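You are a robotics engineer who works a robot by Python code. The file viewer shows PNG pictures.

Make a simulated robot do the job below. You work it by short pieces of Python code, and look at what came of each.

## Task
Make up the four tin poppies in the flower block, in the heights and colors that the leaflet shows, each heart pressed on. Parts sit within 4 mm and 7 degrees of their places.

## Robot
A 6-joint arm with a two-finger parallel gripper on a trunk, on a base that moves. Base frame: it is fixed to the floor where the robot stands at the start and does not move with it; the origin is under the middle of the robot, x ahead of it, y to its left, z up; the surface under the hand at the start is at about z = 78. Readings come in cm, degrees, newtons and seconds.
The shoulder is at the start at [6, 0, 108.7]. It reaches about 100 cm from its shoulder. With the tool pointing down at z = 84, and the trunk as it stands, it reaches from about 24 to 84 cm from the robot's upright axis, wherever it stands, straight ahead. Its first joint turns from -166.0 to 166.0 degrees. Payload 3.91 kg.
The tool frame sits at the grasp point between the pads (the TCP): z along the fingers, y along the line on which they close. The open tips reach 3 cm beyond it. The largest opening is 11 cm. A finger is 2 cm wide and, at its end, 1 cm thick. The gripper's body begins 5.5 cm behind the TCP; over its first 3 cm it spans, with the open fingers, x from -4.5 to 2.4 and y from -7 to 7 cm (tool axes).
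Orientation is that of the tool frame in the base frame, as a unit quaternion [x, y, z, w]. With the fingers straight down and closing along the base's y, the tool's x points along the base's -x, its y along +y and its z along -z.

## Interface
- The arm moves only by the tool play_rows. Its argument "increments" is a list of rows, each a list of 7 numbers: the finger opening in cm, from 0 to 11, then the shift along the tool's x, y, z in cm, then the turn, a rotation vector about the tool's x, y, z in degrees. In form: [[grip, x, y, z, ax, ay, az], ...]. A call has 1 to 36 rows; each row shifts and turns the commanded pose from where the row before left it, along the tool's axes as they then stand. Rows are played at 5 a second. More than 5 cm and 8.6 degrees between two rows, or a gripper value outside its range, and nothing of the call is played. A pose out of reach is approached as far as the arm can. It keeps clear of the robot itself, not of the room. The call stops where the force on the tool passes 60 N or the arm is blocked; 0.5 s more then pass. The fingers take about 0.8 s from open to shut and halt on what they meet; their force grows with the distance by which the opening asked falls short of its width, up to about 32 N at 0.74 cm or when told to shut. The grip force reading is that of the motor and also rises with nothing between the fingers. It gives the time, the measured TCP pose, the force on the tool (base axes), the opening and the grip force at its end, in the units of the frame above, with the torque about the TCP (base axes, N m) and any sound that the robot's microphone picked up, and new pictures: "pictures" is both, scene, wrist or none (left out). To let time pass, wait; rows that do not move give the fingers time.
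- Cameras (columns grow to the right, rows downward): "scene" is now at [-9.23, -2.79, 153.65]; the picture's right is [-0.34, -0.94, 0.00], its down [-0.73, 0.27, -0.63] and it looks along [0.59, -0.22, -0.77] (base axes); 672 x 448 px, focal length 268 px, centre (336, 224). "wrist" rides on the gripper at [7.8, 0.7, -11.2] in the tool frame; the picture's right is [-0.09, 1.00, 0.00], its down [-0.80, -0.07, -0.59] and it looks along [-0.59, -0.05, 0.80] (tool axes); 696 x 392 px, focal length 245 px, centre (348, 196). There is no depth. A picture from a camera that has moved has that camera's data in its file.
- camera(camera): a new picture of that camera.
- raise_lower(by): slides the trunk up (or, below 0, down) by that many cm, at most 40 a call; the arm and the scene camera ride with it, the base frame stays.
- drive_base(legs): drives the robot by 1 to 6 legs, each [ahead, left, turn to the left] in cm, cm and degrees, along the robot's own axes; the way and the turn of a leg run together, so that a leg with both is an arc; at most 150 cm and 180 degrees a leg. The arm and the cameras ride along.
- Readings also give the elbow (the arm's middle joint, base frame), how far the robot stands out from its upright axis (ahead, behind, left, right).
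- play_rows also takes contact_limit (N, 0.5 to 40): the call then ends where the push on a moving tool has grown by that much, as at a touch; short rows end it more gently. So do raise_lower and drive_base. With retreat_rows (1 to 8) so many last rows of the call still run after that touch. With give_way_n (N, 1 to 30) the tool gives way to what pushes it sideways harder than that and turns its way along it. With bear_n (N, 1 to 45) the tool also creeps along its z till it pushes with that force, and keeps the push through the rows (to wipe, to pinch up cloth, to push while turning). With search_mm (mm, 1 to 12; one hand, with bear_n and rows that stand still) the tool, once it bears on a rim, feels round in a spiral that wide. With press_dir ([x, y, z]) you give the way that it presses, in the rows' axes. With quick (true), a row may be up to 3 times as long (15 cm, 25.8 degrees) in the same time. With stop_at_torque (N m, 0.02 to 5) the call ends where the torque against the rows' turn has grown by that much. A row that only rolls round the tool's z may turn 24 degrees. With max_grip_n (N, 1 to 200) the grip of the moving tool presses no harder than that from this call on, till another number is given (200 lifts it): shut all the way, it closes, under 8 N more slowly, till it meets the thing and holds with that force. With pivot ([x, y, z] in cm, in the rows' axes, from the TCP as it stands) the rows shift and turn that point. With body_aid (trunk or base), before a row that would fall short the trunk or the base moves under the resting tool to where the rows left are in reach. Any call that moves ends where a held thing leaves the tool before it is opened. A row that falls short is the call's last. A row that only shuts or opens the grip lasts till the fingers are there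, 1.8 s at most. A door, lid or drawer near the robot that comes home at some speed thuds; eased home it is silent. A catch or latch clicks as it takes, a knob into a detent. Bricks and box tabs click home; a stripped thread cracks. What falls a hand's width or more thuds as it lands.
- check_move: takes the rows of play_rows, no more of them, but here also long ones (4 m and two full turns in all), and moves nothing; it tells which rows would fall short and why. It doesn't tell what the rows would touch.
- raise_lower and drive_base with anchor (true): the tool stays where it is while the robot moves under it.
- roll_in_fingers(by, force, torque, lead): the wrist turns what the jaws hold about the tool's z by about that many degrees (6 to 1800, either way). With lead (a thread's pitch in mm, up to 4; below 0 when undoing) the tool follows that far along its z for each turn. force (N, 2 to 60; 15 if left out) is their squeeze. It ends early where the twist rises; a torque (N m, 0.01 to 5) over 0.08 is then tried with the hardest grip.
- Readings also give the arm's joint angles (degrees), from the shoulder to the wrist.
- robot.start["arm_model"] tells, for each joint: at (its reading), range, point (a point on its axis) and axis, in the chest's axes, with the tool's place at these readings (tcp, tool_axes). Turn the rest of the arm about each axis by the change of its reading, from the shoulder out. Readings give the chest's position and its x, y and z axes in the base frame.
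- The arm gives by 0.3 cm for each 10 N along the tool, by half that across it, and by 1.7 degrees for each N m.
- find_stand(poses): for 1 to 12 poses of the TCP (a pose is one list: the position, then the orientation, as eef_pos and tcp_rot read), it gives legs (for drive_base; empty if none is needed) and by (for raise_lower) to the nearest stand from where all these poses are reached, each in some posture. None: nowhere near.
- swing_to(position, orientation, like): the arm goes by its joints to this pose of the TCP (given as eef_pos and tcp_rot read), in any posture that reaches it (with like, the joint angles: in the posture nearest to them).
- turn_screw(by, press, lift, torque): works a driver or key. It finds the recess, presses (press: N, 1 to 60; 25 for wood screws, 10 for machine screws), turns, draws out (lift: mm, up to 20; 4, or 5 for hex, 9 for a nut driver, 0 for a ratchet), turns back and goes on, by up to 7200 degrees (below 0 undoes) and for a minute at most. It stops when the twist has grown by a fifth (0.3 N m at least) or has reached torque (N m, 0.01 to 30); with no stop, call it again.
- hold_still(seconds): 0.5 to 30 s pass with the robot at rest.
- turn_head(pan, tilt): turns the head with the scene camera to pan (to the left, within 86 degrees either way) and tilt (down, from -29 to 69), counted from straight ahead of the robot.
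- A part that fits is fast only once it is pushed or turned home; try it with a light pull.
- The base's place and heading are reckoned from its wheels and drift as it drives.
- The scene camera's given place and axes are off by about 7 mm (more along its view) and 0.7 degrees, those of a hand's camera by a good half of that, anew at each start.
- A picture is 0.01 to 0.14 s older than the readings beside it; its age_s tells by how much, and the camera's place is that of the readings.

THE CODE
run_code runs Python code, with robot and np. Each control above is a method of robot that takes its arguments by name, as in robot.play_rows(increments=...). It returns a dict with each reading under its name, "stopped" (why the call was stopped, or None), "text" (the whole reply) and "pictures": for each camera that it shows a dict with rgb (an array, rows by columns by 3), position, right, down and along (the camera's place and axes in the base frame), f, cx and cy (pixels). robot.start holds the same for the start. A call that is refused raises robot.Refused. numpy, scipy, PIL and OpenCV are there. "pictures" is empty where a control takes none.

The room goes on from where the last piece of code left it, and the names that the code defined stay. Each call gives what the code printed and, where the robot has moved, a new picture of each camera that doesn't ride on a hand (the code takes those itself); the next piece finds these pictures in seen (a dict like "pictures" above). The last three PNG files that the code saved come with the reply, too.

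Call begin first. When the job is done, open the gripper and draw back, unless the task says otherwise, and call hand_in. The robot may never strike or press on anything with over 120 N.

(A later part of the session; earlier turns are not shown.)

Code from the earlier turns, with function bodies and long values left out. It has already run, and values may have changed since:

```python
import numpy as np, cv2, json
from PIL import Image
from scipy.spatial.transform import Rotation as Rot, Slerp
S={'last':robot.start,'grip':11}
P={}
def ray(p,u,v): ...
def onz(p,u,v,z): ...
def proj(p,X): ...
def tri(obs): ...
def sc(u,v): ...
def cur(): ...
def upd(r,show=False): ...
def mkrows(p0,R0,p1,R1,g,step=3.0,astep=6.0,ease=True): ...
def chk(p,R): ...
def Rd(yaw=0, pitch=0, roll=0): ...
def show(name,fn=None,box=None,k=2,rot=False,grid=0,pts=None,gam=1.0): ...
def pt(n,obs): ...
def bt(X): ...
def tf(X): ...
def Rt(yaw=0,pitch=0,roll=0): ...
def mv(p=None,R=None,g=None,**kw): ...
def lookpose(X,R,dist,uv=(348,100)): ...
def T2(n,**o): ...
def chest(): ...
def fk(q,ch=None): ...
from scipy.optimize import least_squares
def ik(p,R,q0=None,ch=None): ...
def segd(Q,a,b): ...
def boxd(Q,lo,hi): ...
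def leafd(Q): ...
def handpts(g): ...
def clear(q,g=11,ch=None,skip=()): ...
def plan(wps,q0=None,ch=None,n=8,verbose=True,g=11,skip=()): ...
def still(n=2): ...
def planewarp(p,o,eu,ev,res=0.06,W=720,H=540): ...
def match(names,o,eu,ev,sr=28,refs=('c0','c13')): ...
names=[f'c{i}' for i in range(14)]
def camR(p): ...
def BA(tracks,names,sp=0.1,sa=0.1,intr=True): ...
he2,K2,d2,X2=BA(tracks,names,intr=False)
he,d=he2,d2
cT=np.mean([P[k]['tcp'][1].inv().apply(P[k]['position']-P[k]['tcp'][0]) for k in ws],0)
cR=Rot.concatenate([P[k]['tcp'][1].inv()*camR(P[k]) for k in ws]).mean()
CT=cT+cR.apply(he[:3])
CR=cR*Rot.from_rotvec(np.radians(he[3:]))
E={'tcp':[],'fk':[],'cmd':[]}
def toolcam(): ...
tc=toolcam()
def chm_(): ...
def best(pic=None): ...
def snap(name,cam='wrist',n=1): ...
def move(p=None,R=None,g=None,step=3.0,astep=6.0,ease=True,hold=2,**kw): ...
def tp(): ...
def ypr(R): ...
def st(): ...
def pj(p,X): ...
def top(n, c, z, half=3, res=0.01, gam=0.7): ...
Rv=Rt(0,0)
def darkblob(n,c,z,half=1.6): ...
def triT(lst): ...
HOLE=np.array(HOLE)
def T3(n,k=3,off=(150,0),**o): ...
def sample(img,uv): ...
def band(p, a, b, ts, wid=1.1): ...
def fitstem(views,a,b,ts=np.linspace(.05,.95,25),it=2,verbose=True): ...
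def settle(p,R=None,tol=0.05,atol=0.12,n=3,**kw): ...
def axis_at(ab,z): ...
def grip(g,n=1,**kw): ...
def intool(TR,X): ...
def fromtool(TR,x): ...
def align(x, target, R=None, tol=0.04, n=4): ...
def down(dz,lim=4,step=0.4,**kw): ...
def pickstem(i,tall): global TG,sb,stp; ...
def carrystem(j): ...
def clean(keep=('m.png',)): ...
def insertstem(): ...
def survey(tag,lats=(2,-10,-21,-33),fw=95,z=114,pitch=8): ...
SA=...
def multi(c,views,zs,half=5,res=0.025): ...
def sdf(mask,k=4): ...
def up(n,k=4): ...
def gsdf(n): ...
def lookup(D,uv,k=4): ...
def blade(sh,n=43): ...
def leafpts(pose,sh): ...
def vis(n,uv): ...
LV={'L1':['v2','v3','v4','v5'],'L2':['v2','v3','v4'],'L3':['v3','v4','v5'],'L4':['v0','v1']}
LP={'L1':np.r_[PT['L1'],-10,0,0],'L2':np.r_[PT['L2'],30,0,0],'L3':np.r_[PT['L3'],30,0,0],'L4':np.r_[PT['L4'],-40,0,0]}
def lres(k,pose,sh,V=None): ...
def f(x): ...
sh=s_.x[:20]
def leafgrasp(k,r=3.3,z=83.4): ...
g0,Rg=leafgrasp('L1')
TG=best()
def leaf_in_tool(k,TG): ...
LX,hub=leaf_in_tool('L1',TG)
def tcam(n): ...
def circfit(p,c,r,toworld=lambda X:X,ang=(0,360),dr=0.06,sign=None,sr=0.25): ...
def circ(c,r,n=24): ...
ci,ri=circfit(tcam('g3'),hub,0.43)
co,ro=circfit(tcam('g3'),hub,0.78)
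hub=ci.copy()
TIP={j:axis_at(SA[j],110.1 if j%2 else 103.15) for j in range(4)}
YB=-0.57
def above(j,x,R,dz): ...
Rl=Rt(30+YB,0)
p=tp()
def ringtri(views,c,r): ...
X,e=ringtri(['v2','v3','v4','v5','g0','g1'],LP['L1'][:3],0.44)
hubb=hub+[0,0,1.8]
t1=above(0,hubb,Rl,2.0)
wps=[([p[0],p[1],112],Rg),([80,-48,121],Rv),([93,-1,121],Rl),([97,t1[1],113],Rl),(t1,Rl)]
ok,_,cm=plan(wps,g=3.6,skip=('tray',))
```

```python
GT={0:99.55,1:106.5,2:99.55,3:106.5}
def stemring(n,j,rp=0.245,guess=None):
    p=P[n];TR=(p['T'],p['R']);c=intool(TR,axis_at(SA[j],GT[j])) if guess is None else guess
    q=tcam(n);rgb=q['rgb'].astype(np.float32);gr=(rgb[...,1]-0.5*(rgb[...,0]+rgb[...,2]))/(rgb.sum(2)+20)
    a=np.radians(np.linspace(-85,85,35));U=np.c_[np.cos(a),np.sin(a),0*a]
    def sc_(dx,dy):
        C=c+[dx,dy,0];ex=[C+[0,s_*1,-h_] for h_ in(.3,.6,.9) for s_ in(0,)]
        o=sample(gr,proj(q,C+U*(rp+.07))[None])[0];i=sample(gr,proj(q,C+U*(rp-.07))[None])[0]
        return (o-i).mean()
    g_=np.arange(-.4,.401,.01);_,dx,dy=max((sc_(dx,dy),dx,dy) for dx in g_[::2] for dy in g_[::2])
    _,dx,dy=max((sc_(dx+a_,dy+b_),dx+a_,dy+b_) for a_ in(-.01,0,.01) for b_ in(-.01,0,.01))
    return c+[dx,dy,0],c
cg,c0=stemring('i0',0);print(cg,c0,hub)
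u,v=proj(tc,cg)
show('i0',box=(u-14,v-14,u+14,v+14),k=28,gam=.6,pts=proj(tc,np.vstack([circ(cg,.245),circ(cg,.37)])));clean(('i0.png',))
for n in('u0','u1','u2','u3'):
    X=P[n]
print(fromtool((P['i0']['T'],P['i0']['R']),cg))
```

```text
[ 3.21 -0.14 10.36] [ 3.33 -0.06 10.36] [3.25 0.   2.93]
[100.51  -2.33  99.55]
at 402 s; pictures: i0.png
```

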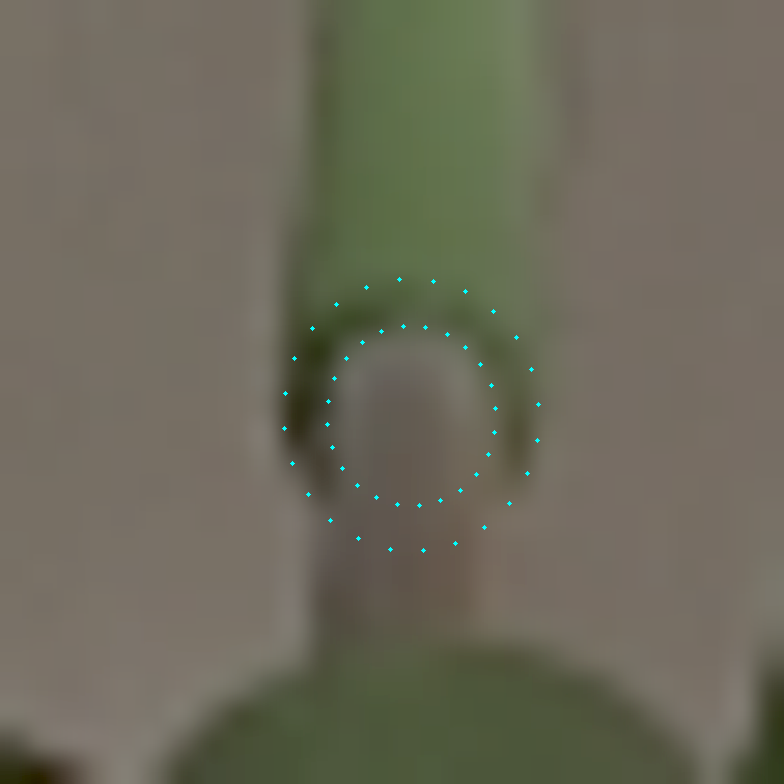

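```python
def shift(v,hold=2,**kw):
    T,R=best();d=R.inv().apply(bt(v));n=max(1,int(np.ceil(np.linalg.norm(d)/1.0)))
    return upd(robot.play_rows(increments=[[S['grip'],*map(float,d/n),0,0,0]]*n+[[S['grip'],0,0,0,0,0,0]]*hold,**kw))
def servo(j,x,tol=0.04,n=5,name='i0'):
    for i in range(n):
        p=snap(name,n=2);TR=(p['T'],p['R']);cg,c0=stemring(name,j);e=fromtool(TR,cg)-fromtool(TR,x);print('servo err',e[:2],'stem at',fromtool(TR,cg))
        if np.linalg.norm(e[:2])<tol or i==n-1:return e,cg
        shift([e[0],e[1],0])
e,cg=servo(0,hubb)
r=down(4.4,3,0.3);st();snap('i1',n=2);print(fromtool(best(),hubb))
show('i1',box=(300,50,400,150),k=9,gam=.6);clean(('i1.png',))
```

```text
servo err [ 0.07 -0.12] stem at [100.51  -2.33  99.55]
servo err [0.06 0.02] stem at [100.45  -2.32  99.55]
servo err [0.06 0.  ] stem at [100.46  -2.33  99.55]
servo err [-0.07  0.03] stem at [100.48  -2.3   99.55]
servo err [-0.05 -0.06] stem at [100.4   -2.35  99.55]
t 409.0 tpos [103.26  -0.67 105.53] ypr [29.41 -0.17  0.44] F [ 0.16  0.16 -0.3 ] T [ 0.   -0.01 -0.02] open 3.57 gf 9.7 j [-19.4, 66.4, 0.0, 27.7, 0.4, 86.0, -9.8]
[100.4   -2.24 100.8 ]
at 409 s; pictures: scene, i1.png
```

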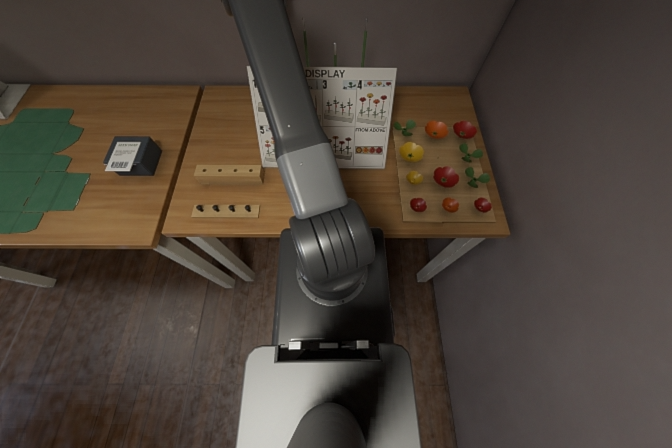

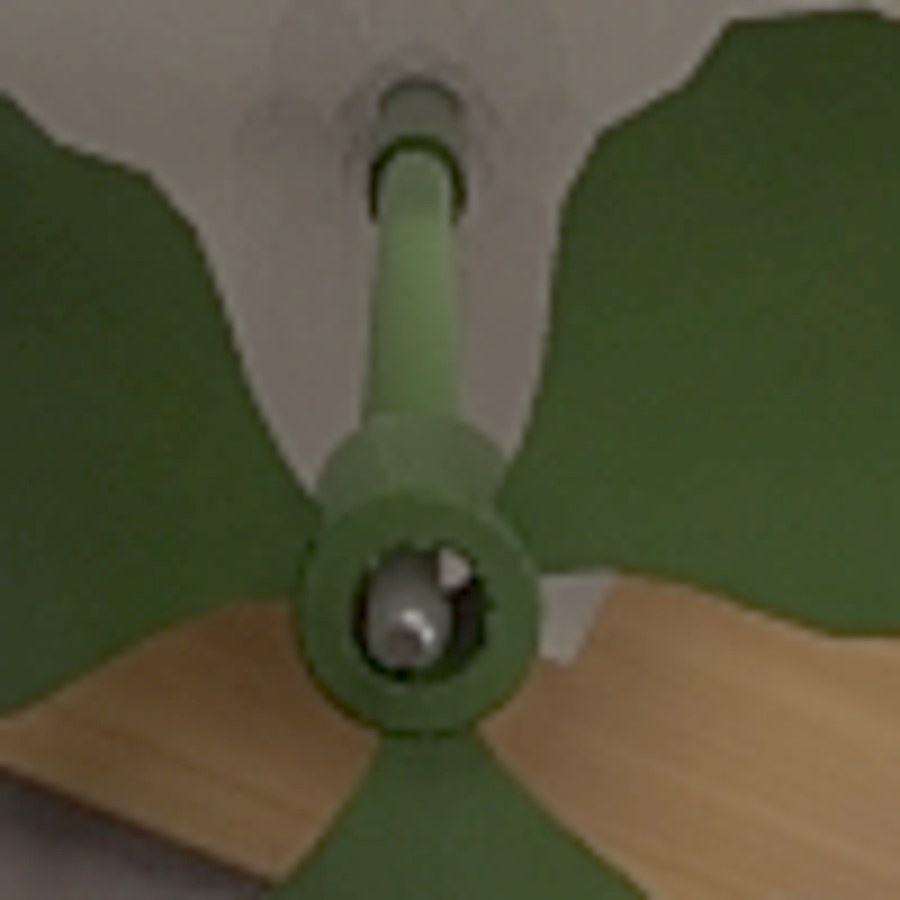

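```python
shift(tf(best()[1].apply([0,-0.07,0])))
r=down(3.0,3,0.2);st();snap('i1',n=2);print(fromtool(best(),hubb))
show('i1',box=(300,50,400,170),k=8,gam=.6);clean(('i1.png',))
```

```text
t 413.1 tpos [103.33  -0.77 102.62] ypr [29.42 -0.18  0.13] F [0.63 0.64 3.2 ] T [-0.01  0.02  0.  ] open 3.57 gf 9.7 j [-19.4, 67.8, 0.0, 29.6, 0.1, 82.7, -9.8]
[100.48  -2.36  97.9 ]
at 413 s; pictures: scene, i1.png
```

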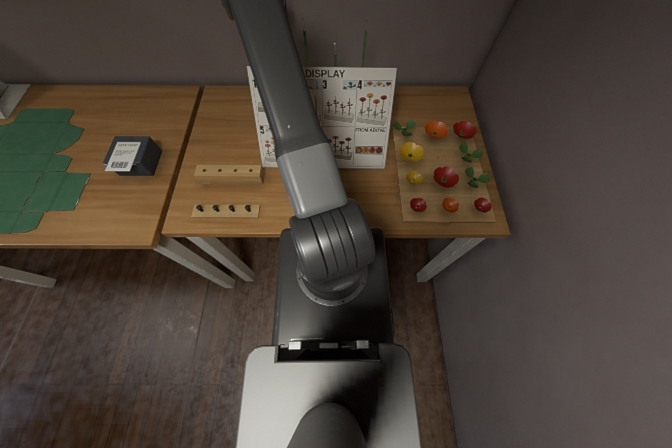

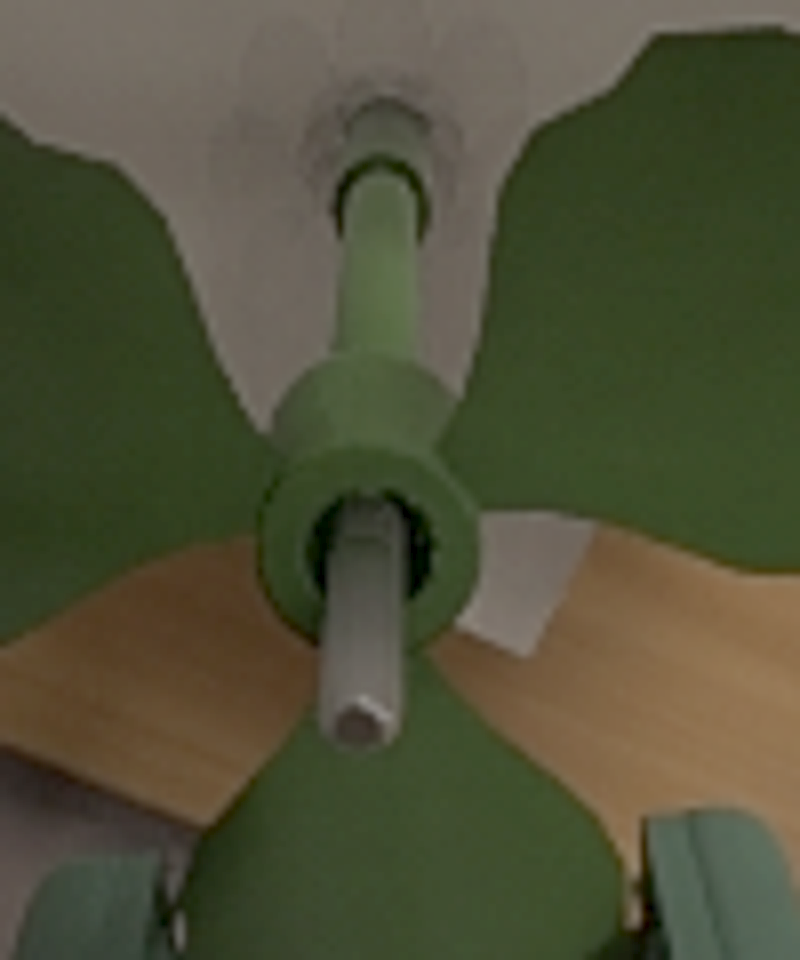

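```python
def leafmask(n):
    a=cv2.GaussianBlur(up(n),(0,0),1.5);g=(a[...,1]-a[...,0])/(a.sum(2)+20);return sdf(g>0.03)
Rleaf0=Rot.from_matrix(np.diag([-1.,1,-1]))  # leaf frame -> tool frame for the standard grip
def leaftool(x):
    B=leafpts(np.zeros(6),sh);return x[:3]+(Rot.from_rotvec(np.radians(x[3:6]))*Rleaf0).apply(B)
def fitleaf(n,x0):
    D=leafmask(n);sel=np.arange(43,129)
    f=lambda x:np.r_[lookup(D,proj(tc,leaftool(x)[sel]))-x[6],x[6]*0.3]
    s_=least_squares(f,np.r_[x0,0],loss='soft_l1',f_scale=0.5);return s_.x,np.median(np.abs(s_.fun))
for n in('g3','i0','i1'):print(n,*fitleaf(n,np.r_[hub,0,0,0]))
still(4);st()
Image.fromarray(np.hstack([show(k,box=(260,40,440,250),k=4,gam=0.6,pts=proj(tc,leaftool(fitleaf('i0',np.r_[hub,0,0,0])[0]))) for k in('i0','i1')])).save('m.png');clean()
```

```text
g3 [ 3.25 -0.01  2.83  0.08  0.09  0.11  2.21] 0.32412487081698105
i0 [ 3.25 -0.01  2.94 -0.45  0.03 -0.17  2.56] 0.43229490664866344
i1 [ 3.26 -0.03  2.57 -0.24  0.54  0.21  2.98] 0.4208616277498547
t 414.3 tpos [103.29  -0.8  102.58] ypr [29.39 -0.27  0.04] F [-0.06 -0.44  2.9 ] T [-0.01 -0.01 -0.01] open 3.57 gf 10.1 j [-19.4, 67.8, 0.0, 29.7, 0.0, 82.7, -9.7]
at 414 s; pictures: scene, m.png
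```

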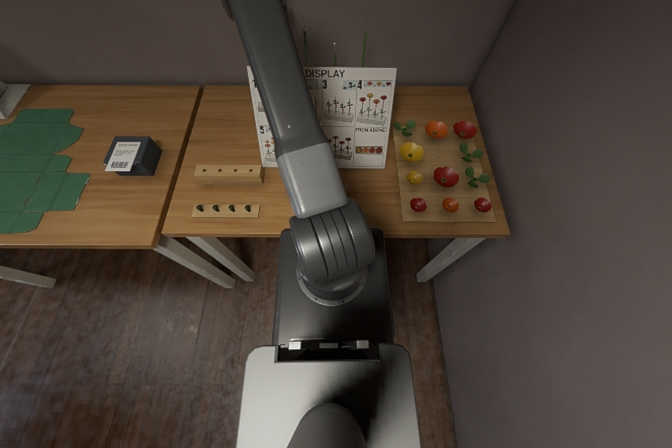

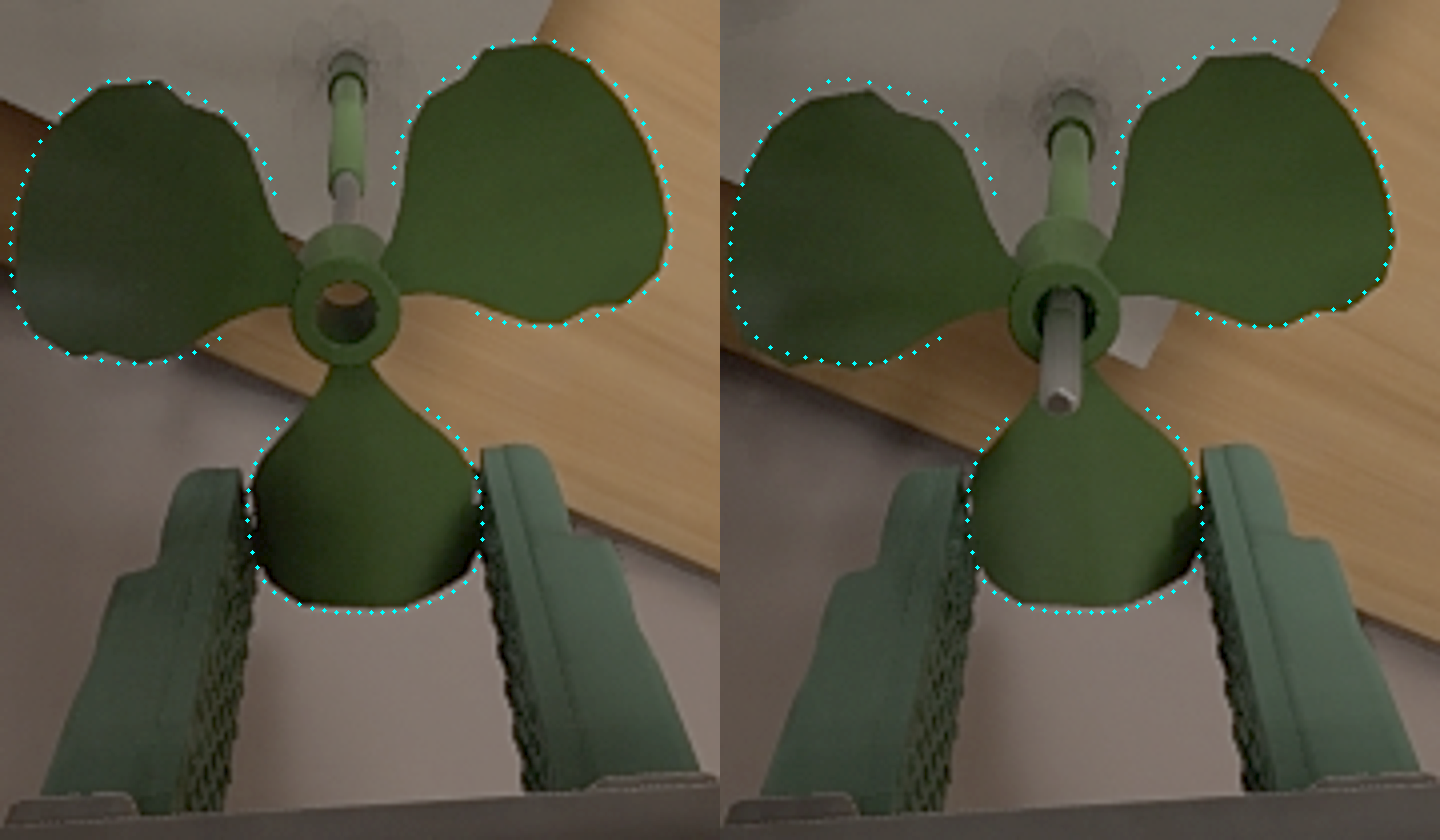

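```python
shift([0,0,0.4],hold=4);st();snap('i2',n=2)
shift([0,0,0.6],hold=4);st();snap('i3',n=2)
Image.fromarray(np.hstack([show(k,box=(322,75,372,155),k=9,gam=0.55,pts=proj(tc,np.vstack([circ(ci,ri),circ(hubb,ro)[[0,1,2,3,21,22,23]]]))) for k in('i1','i2','i3')])).save('m.png');clean()
```

```text
t 415.8 tpos [103.22  -0.73 102.97] ypr [29.41  0.01  0.21] F [ 0.42 -0.6  -0.9 ] T [ 0.05  0.01 -0.02] open 3.57 gf 9.7 j [-19.4, 67.3, 0.0, 30.0, 0.2, 82.6, -9.8]
t 417.5 tpos [103.22  -0.69 103.49] ypr [29.39 -0.04 -0.1 ] F [ 0.57 -0.12 -0.2 ] T [-0.01 -0.03  0.02] open 3.57 gf 9.5 j [-19.5, 67.0, 0.0, 29.8, -0.1, 83.1, -9.6]
at 417 s; pictures: scene, m.png
```

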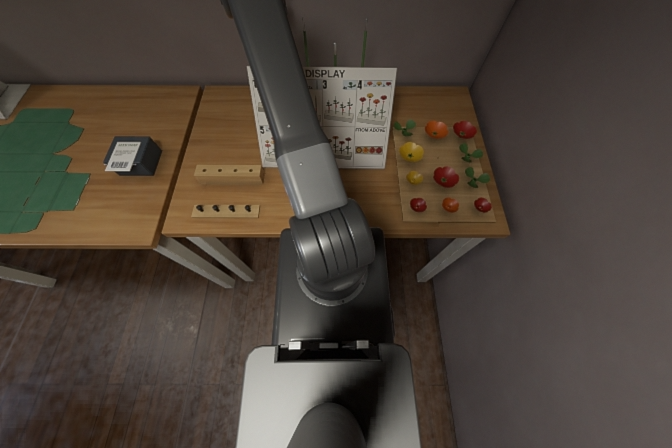

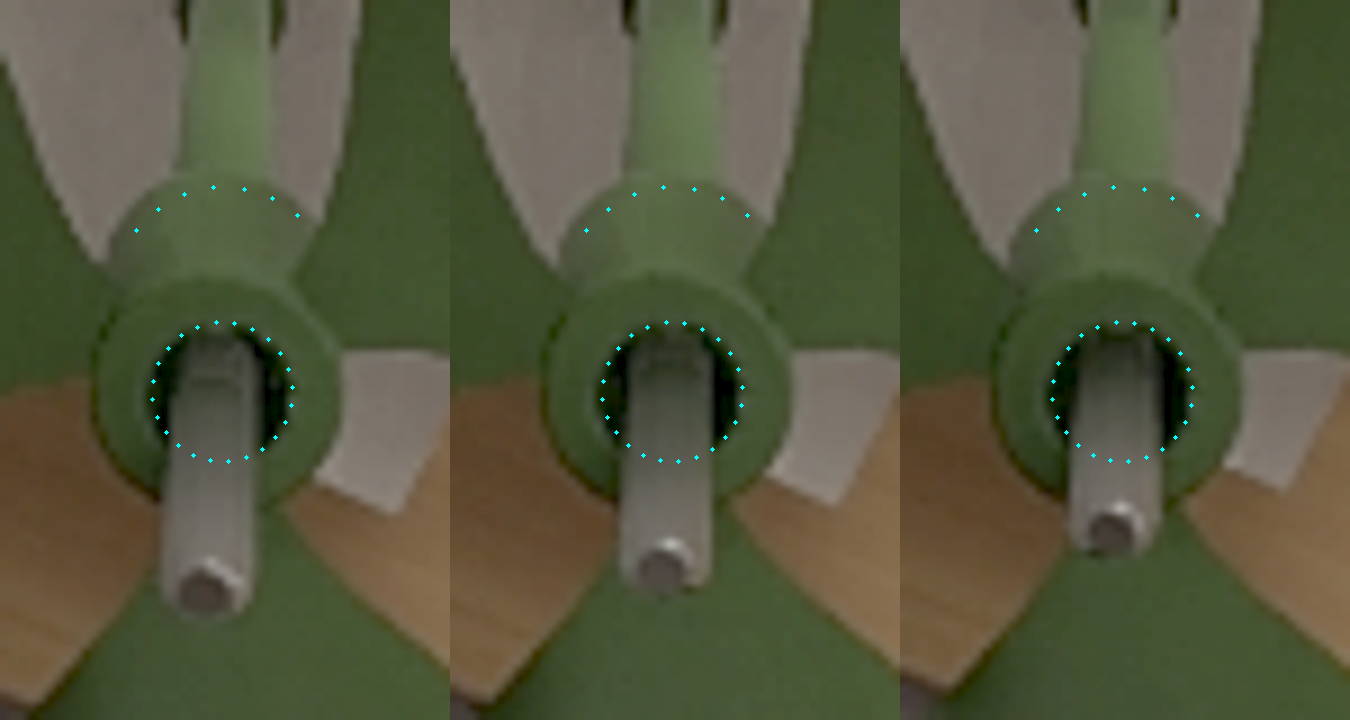

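```python
grip(0,3,max_grip_n=25);st()
def turn_about(x,rv,n=3,hold=2):
    # rotate about tool point x by rotvec rv (deg, tool axes)
    return upd(robot.play_rows(increments=[[S['grip'],0,0,0,*[float(a)/n for a in rv]]]*n+[[S['grip'],0,0,0,0,0,0]]*hold,pivot=[float(a) for a in x]))
hm=np.array([3.3,0,3.55])
print(fromtool(best(),hm))
turn_about(hm,[0,-2.7,0]);st();print(fromtool(best(),hm));snap('i1',n=2)
r=down(3.0,2.5,0.2);st();snap('i2',n=2);print(fromtool(best(),hm))
Image.fromarray(np.hstack([show(k,box=(305,75,395,195),k=7,gam=0.55,pts=proj(tc,np.vstack([circ(ci,ri),circ(hubb,ro)[[0,1,2,3,21,22,23]]]))) for k in('i1','i2')])).save('m.png');clean()
```

```text
t 418.1 tpos [103.32  -0.73 103.52] ypr [29.39 -0.04 -0.1 ] F [-0.57  0.44  0.3 ] T [ 0.02  0.01 -0.01] open 3.52 gf 24.7 j [-19.5, 67.2, 0.0, 29.4, -0.1, 83.3, -9.6]
[100.44  -2.35  99.97]
t 419.2 tpos [103.16  -0.77 103.57] ypr [29.45  2.54  0.14] F [-0.15 -0.48 -0.8 ] T [ 0.02  0.01 -0.02] open 3.52 gf 24.5 j [-19.3, 65.3, 0.0, 33.1, 0.6, 79.0, -10.0]
[100.42  -2.31  99.88]
t 422.6 tpos [103.23  -0.89 100.62] ypr [29.4   2.53  0.1 ] F [ 0.44 -0.06 -0.8 ] T [-0.01  0.02 -0.02] open 3.52 gf 24.3 j [-19.2, 67.0, 0.0, 34.5, 0.6, 75.9, -10.1]
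[100.49  -2.43  96.93]
at 423 s; pictures: scene, m.png
```

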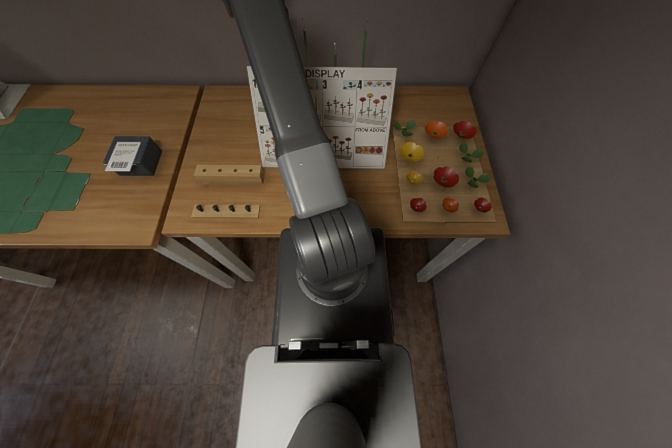

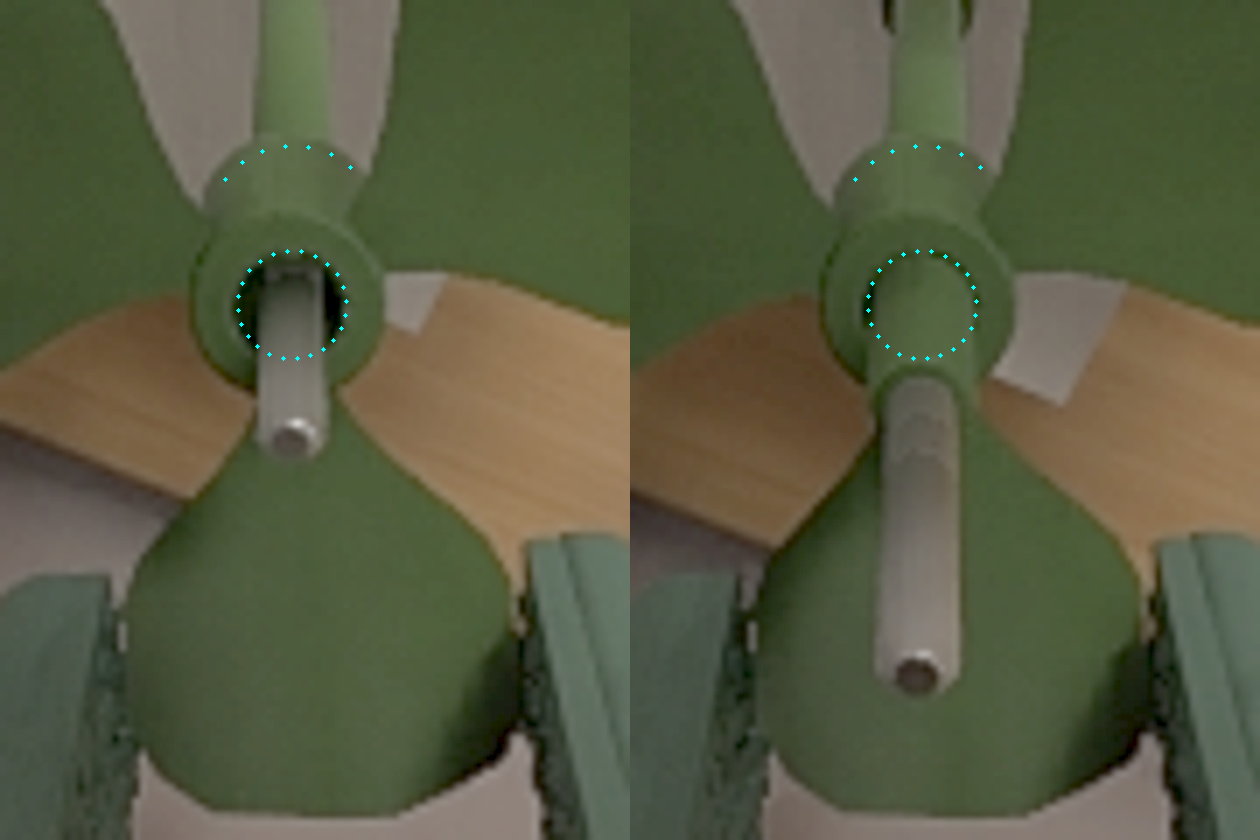

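```python
r=down(2.3,2.5,0.25);st();snap('i1',n=2);print(fromtool(best(),hm),intool(best(),[100.47,-2.35,103.15]))
if not r['stopped']:
    r=down(2.4,2.5,0.2);st();print(fromtool(best(),hm),intool(best(),[100.47,-2.35,103.15]))
snap('i2',n=2)
Image.fromarray(np.hstack([show(k,box=(260,40,440,392),k=3,gam=0.55) for k in('i1','i2')])).save('m.png');clean()
```

```text
t 425.1 tpos [103.14  -0.73  98.3 ] ypr [29.38  2.53  0.1 ] F [0.16 0.16 0.3 ] T [ 0.01 -0.03  0.02] open 3.52 gf 24.3 j [-19.3, 68.3, 0.0, 35.6, 0.6, 73.5, -10.0]
[100.4   -2.27  94.61] [ 2.91 -0.09 -4.98]
t 427.9 tpos [103.06  -0.83  95.85] ypr [29.37  2.46  0.11] F [-0.38  0.19  0.1 ] T [0.07 0.   0.03] open 3.52 gf 24.8 j [-19.3, 69.9, 0.0, 36.4, 0.6, 71.2, -10.0]
[100.32  -2.37  92.16] [ 2.69 -0.04 -7.43]
at 428 s; pictures: scene, m.png
```

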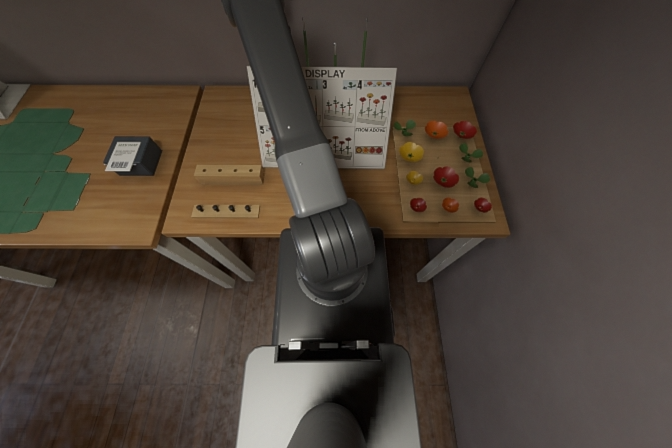

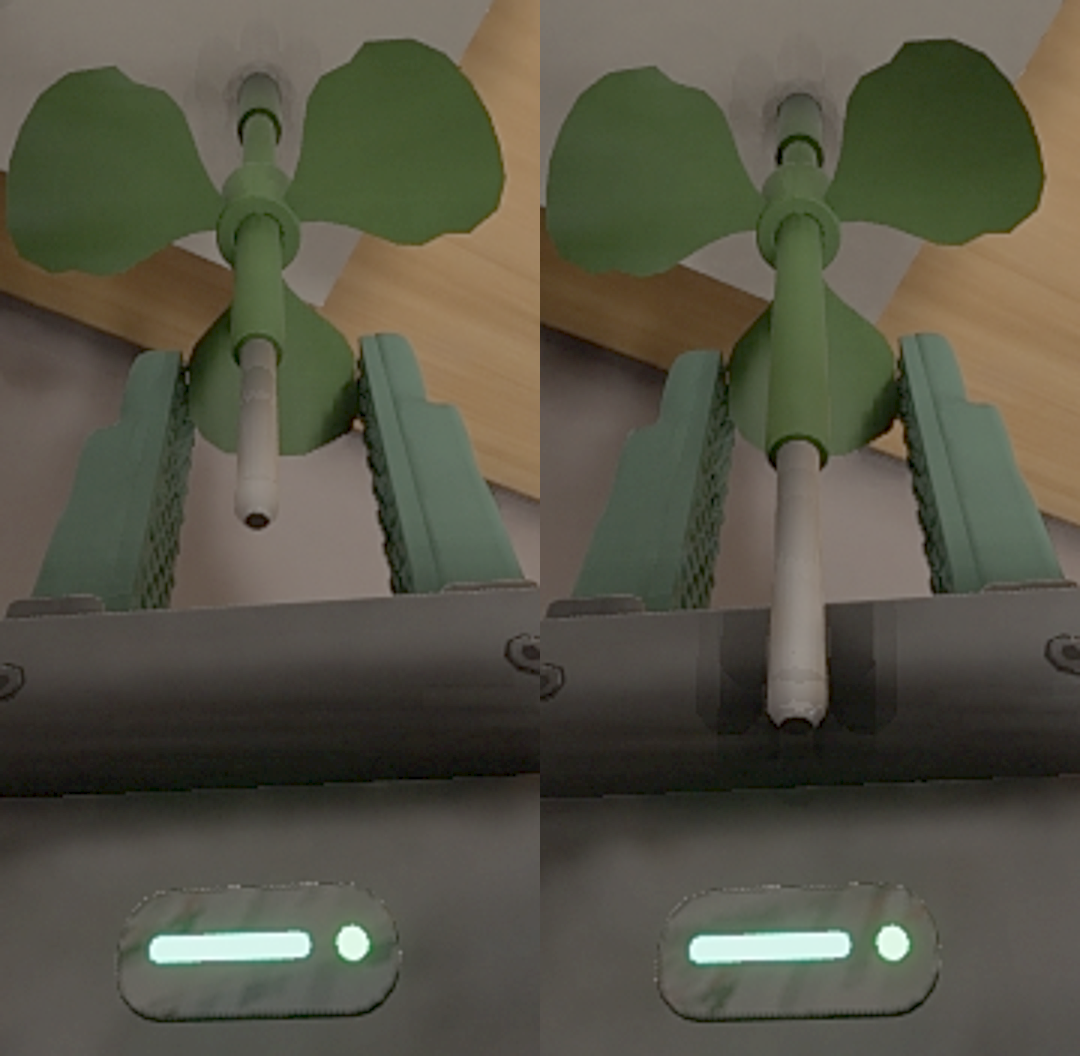

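```python
r=grip(4.6,3);still(4);st();print([l for l in r['text'].split('\n')][-3:]);snap('i1',n=2)
shift(tf(best()[1].apply([-0.4,0,0]))*[1,1,0])
down(-12,5,0.8);st();snap('i2',n=2)
Image.fromarray(np.hstack([show(k,box=(260,20,440,250),k=4,gam=0.55) for k in('i1','i2')])).save('m.png');clean()
```

```text
t 429.8 tpos [103.08  -0.83  95.9 ] ypr [29.4   2.46  0.14] F [-0.47 -0.16  0.4 ] T [0.01 0.03 0.01] open 4.64 gf 0.0 j [-19.3, 69.9, 0.0, 36.3, 0.6, 71.3, -10.0]
['chest position: [18.86, -26.82, 111.92]', 'chest axes: [[0.9471, -0.3208, -0.0021], [0.3208, 0.9471, -0.0008], [0.0022, 0.0001, 1.0]]', 'head pan, tilt: [0.0, 64.9]']
t 435.8 tpos [103.46  -0.69 107.97] ypr [29.4   2.55  0.08] F [ 0.42 -1.23  0.6 ] T [-0.02  0.02 -0.02] open 4.64 gf 0.1 j [-19.3, 63.9, 0.0, 28.8, 0.5, 84.7, -9.9]
at 436 s; pictures: scene, m.png
```

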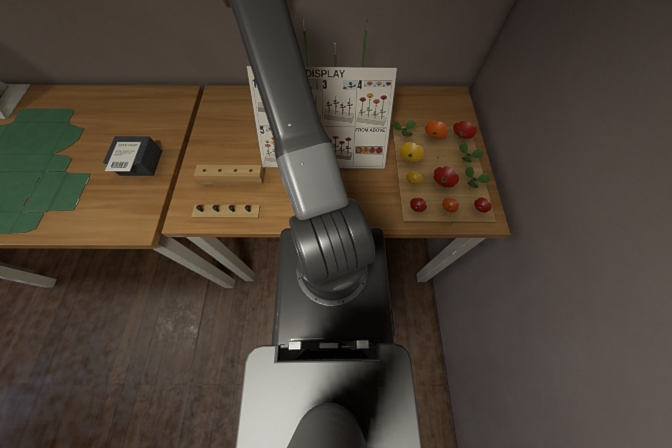

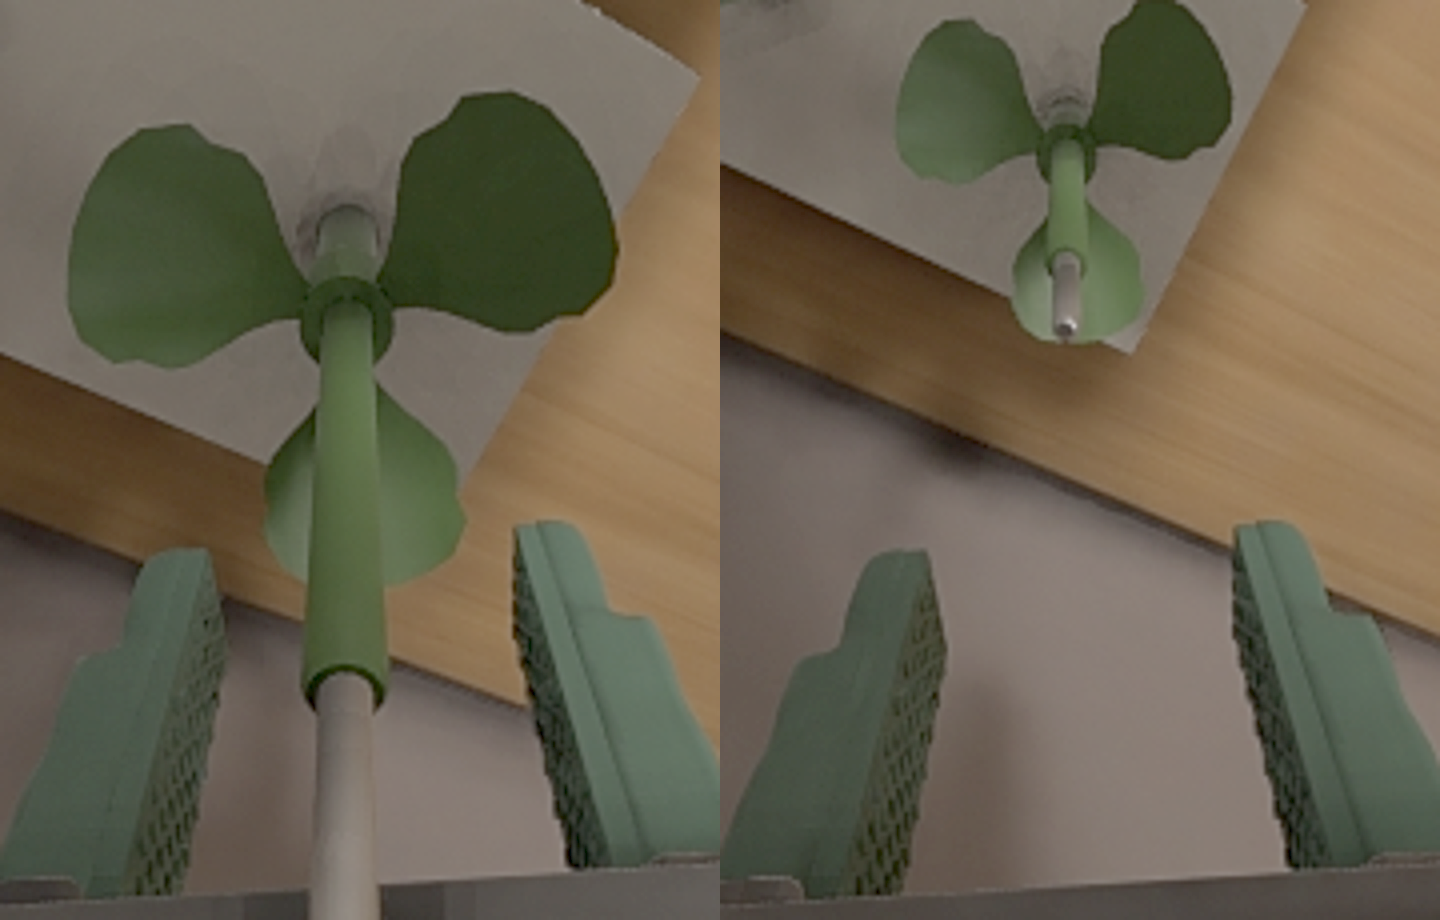

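```python
CHS=[P[n]['ch'] for n in names]+[chest()]
Bs=np.array([c[0]-c[1]@[0,0,112.] for c in CHS]);print(Bs.mean(0),Bs.std(0),Bs[-1])
def chm_(c=None):
    if c is None:
        c=chest()
        if np.linalg.norm(c[0]-c[1]@[0,0,112.]-np.mean([x[0]-x[1]@[0,0,112.] for x in CHS],0))>0.35:print('chest moved',c[0]);CHS.clear()
        if not CHS or np.any(CHS[-1][0]!=c[0]):CHS.append(c)
    return np.mean([x[0]-x[1]@[0,0,112.] for x in CHS],0)+c[1]@[0,0,112.],c[1]
E2=[]
for i,n in enumerate(names):
    p=P[n];C=p['position']+camR(p).apply(he[:3])+d2[i,:3];R=Rot.from_rotvec(np.radians(d2[i,3:]))*camR(p)*Rot.from_rotvec(np.radians(he[3:]))
    Rtool=R*CR.inv();T=C-Rtool.apply(CT)
    a,b=fk(p['q'],chm_(p['ch']))[:2];E2.append(np.r_[a-T,np.degrees((b*Rtool.inv()).as_rotvec())])
E2=np.array(E2);print(E2.mean(0),E2.std(0).round(3).tolist());FKB=E2.mean(0)
def leave_block():
    p=tp();mv([p[0],p[1],max(p[2],110)]);mv([94,p[1],119]);
def pickleaf(k):
    global hub,hubb,ci,ri,TG
    g0,Rg=leafgrasp(k,3.6,83.5)
    wps=[([80,-48,119],Rv),(g0+[0,0,28],Rg),(g0+[0,0,10],Rg),(g0+[0,0,4],Rg),(g0,Rg)]
    ok,_,cm=plan(wps,g=4.8,skip=('tray','table'))
    if not ok or cm[0]<1.5:return False
    mv(*wps[0],g=4.8);mv(*wps[1]);mv(*wps[2]);mv(*wps[3]);settle(*wps[3]);snap('g0',n=2)
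    LV[k]=['g0'];x=least_squares(lambda x:lres(k,np.r_[x[:2],80.5,x[2],0,0],sh),LP[k][[0,1,3]],loss='soft_l1',f_scale=0.5).x;print('refit',x,LP[k])
    LP[k][[0,1,3]]=x;g0,Rg=leafgrasp(k,3.6,83.5)
    r=mv(g0,Rg,step=0.6,contact_limit=3)
    if r['stopped']:st();return False
    settle(g0,Rg,tol=0.07,atol=0.3,n=2);snap('g1',n=2)
    grip(4.0);grip(0,3,max_grip_n=12);grip(0,3,max_grip_n=28);st();snap('g2',n=2);TG=best()
    if not 3.3<S['last']['opening']<3.8:return False
    r=down(-1.0,4,0.2)
    if r['stopped']:return False
    r=down(-3.0,4,0.4);snap('g3',n=2)
    h0=intool(TG,np.r_[LP[k][:2],80.58]);ci,ri=circfit(tcam('g3'),h0,0.44);hub=ci.copy();hubb=hub+[0,0,1.8];print(h0,ci,ri)
    Image.fromarray(np.hstack([show(n,box=(260,30,440,250),k=4,gam=0.65,pts=proj(tc,np.vstack([circ(ci,ri),circ(hubb,0.78)[[0,1,2,3,21,22,23]]]))) for n in('g1','g3')])).save('m.png');clean()
    return True
leave_block();print(pickleaf('L2'))
```

```text
[ 18.62 -26.74  -0.03] [0.05 0.05 0.03] [ 18.61 -26.83  -0.08]
[-0.08  0.07  0.08 -0.01 -0.05  0.03] [0.022, 0.031, 0.021, 0.029, 0.042, 0.039]
[ 80. -48. 119.] err 0.00 dq 8 q [ 25.  35.  64.   0.  81. -25.] clear 7.8 stems
[ 78.94 -64.17 111.5 ] err 0.00 dq 6 q [ 39.  50.  50.   0.  80. -68.] clear 4.1 rwall
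[ 78.94 -64.17  93.5 ] err 0.00 dq 3 q [ 39.  62.  58.   0.  60. -68.] clear 4.1 rwall
[ 78.94 -64.17  87.5 ] err 0.00 dq 1 q [ 39.  68.  58.   0.  55. -68.] clear 4.1 rwall
[ 78.94 -64.17  83.5 ] err 0.00 dq 1 q [ 39.  72.  57.   0.  52. -68.] clear 4.1 rwall
refit [ 75.85 -66.09  29.3 ] [ 75.8  -65.95  80.5   29.56   0.     0.  ]
t 459.1 tpos [ 79.01 -64.26  83.47] ypr [29.31  0.15 -0.06] F [ 0.01 -0.63  0.1 ] T [ 0.03 -0.01 -0.01] open 3.53 gf 24.9 j [38.5, 71.4, 0.0, 57.0, 0.1, 51.4, -67.6]
[ 3.65 -0.04  2.88] [3.61 0.08 2.88] 0.44268014953556356
True
at 462 s; pictures: scene, m.png
```

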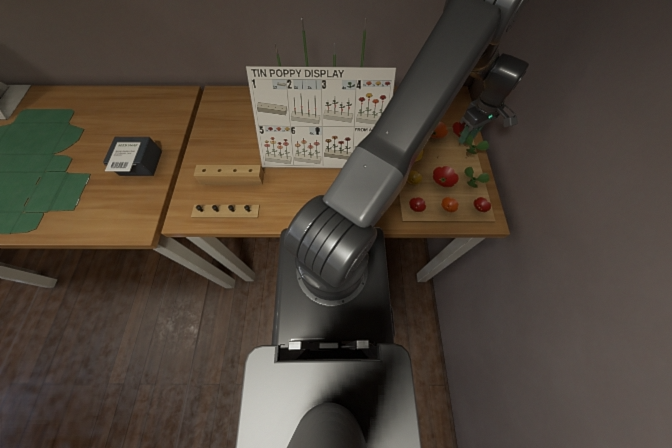

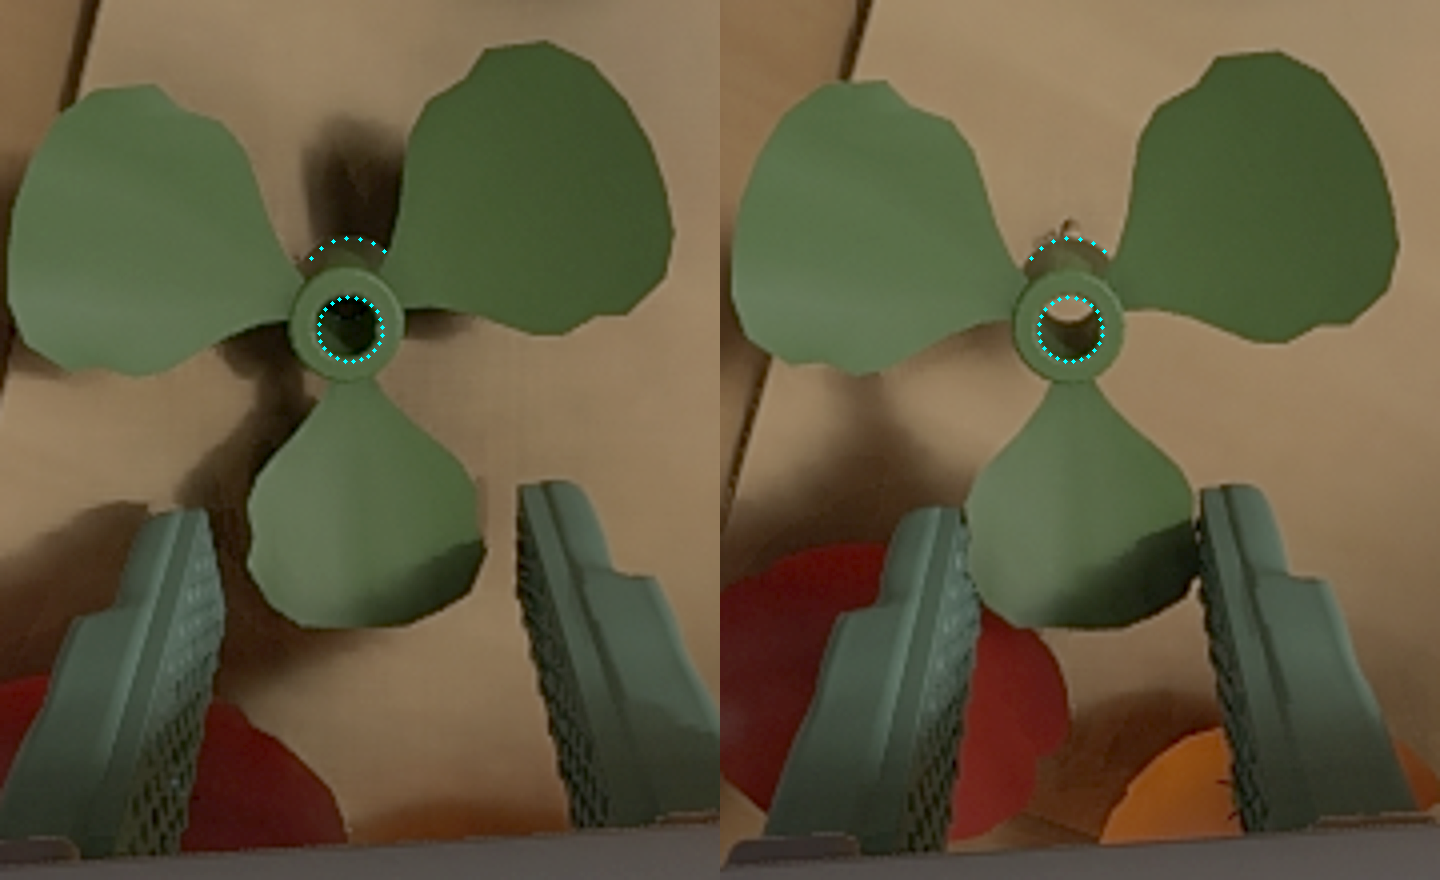

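```python
def best(pic=None):
    a,b=fk(S['last']['joint angles'],chm_())[:2];a=a-FKB[:3];b=Rot.from_rotvec(-np.radians(FKB[3:]))*b
    t,R=cur();t=t-np.mean(E['tcp'],0)[:3]
    if pic is None:ps,Rs,w_=[a,t],[b,R],[.8,.2]
    else:
        Rc=camR(pic)*cR.inv();ps,Rs,w_=[a,t,pic['position']-Rc.apply(cT)],[b,R,Rc],[.65,.12,.23]
    return np.average(ps,0,w_),Rot.concatenate(Rs).mean(weights=w_)
def carryleaf(j):
    p=tp();Rg=best()[1];t1=above(j,hubb,Rl,2.0)
    wps=[([p[0],p[1],113],Rg),([80,-48,122],Rt(15,0)),([93,t1[1],122],Rl),([t1[0],t1[1],max(117,t1[2])],Rl),(t1,Rl)]
    ok,_,cm=plan(wps,g=3.6,skip=('tray','table'))
    if not ok:return False
    for w_ in wps:mv(*w_)
    align(hubb,TIP[j]+[0,0,2.0],Rl,n=2);st()
    e,cg=servo(j,hubb,tol=0.06,n=4)
    a=show('i0',box=(305,55,395,155),k=8,gam=.55,pts=proj(tc,np.vstack([circ(ci,ri),circ(cg,.245,10)])))
    if np.linalg.norm(e[:2])<0.13:
        r=down(4.4,2.5,0.3);st();print(fromtool(best(),hubb))
    snap('i1',n=2);b=show('i1',box=(305,55,395,155),k=8,gam=.55,pts=proj(tc,np.vstack([circ(ci,ri),[ci+[0,0,-0.6]]])))
    Image.fromarray(np.hstack([a,b])).save('m.png');clean()
carryleaf(2)
```

```text
[ 78.97 -64.29 113.  ] err 0.00 dq 4 q [ 38.  49.  49.   0.  82. -67.] clear 3.9 rwall
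[ 80. -48. 122.] err 0.00 dq 4 q [ 24.  34.  61.  -0.  85. -39.] clear 5.9 rwall
[ 93.   -18.59 122.  ] err 0.00 dq 4 q [ -7.  41.  49.  -0.  90. -22.] clear 11.4 stems
[103.34 -18.59 117.  ] err 0.00 dq 4 q [ -6.  59.  24.  -0.  97. -24.] clear 3.8 backwall
[103.34 -18.59 109.83] err 0.00 dq 1 q [ -6.  61.  32.  -0.  87. -24.] clear 3.7 stems
align err [-0.01 -0.08  0.1 ]
t 477.3 tpos [103.36 -18.53 109.72] ypr [29.43 -0.12  0.27] F [-0.97 -0.55  0.1 ] T [-0.01  0.02  0.02] open 3.53 gf 25.3 j [-5.5, 60.4, 0.0, 33.0, 0.2, 86.7, -23.7]
servo err [ 0.15 -0.08] stem at [100.3  -20.3   99.55]
servo err [-0.03  0.05] stem at [100.31 -20.27  99.55]
servo err [-0.03  0.02] stem at [100.3  -20.29  99.55]
t 482.3 tpos [103.48 -18.64 105.36] ypr [29.41 -0.06  0.23] F [ 0.42 -0.91 -0.8 ] T [-0.03 -0.01  0.  ] open 3.53 gf 25.6 j [-5.4, 62.4, 0.0, 36.1, 0.2, 81.5, -23.8]
[100.28 -20.33 100.68]
at 482 s; pictures: scene, m.png
```

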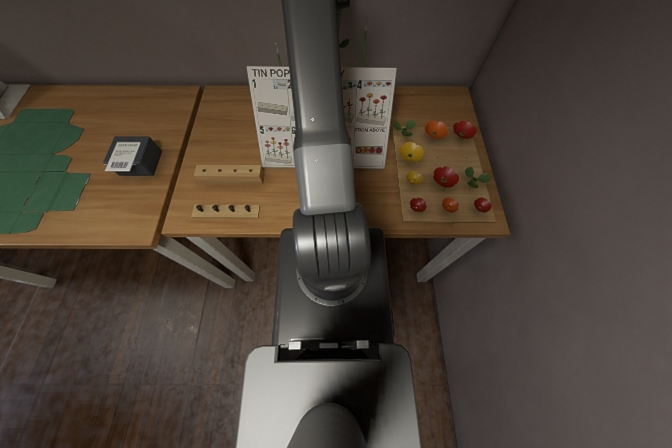

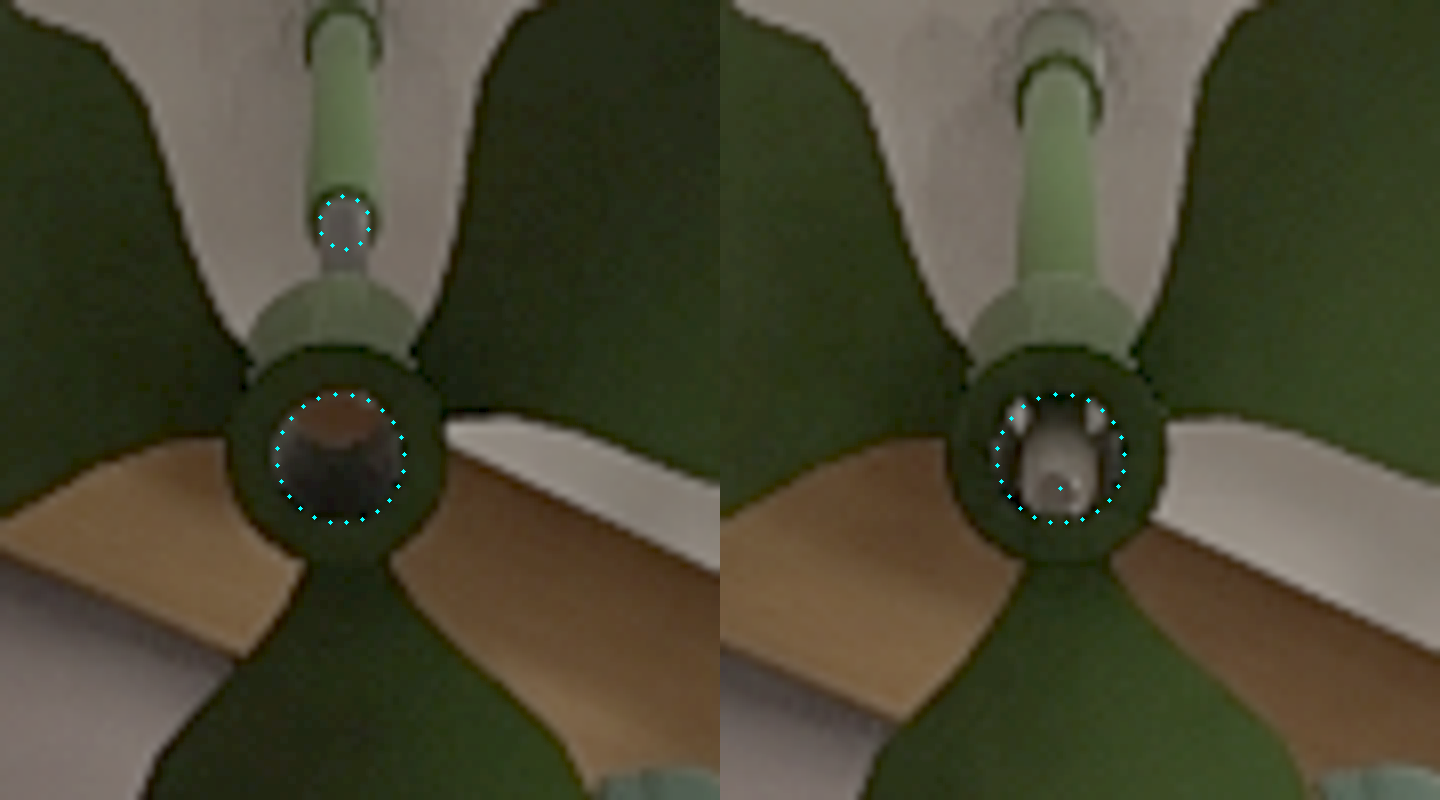

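```python
r=down(3.3,2.2,0.15);st();snap('i1',n=2);print(fromtool(best(),hubb))
show('i1',box=(300,50,400,170),k=7,gam=.55,pts=proj(tc,np.vstack([circ(ci,ri),circ(hubb,0.78)[[0,1,2,3,21,22,23]]])));clean(('i1.png',))
```

```text
t 487.1 tpos [103.53 -18.63 101.99] ypr [29.4  -0.13  0.26] F [ 0.12  0.57 -0.5 ] T [ 0.   -0.01  0.01] open 3.53 gf 25.3 j [-5.4, 64.3, 0.0, 37.8, 0.2, 78.0, -23.8]
[100.33 -20.32  97.32]
at 487 s; pictures: scene, i1.png
```

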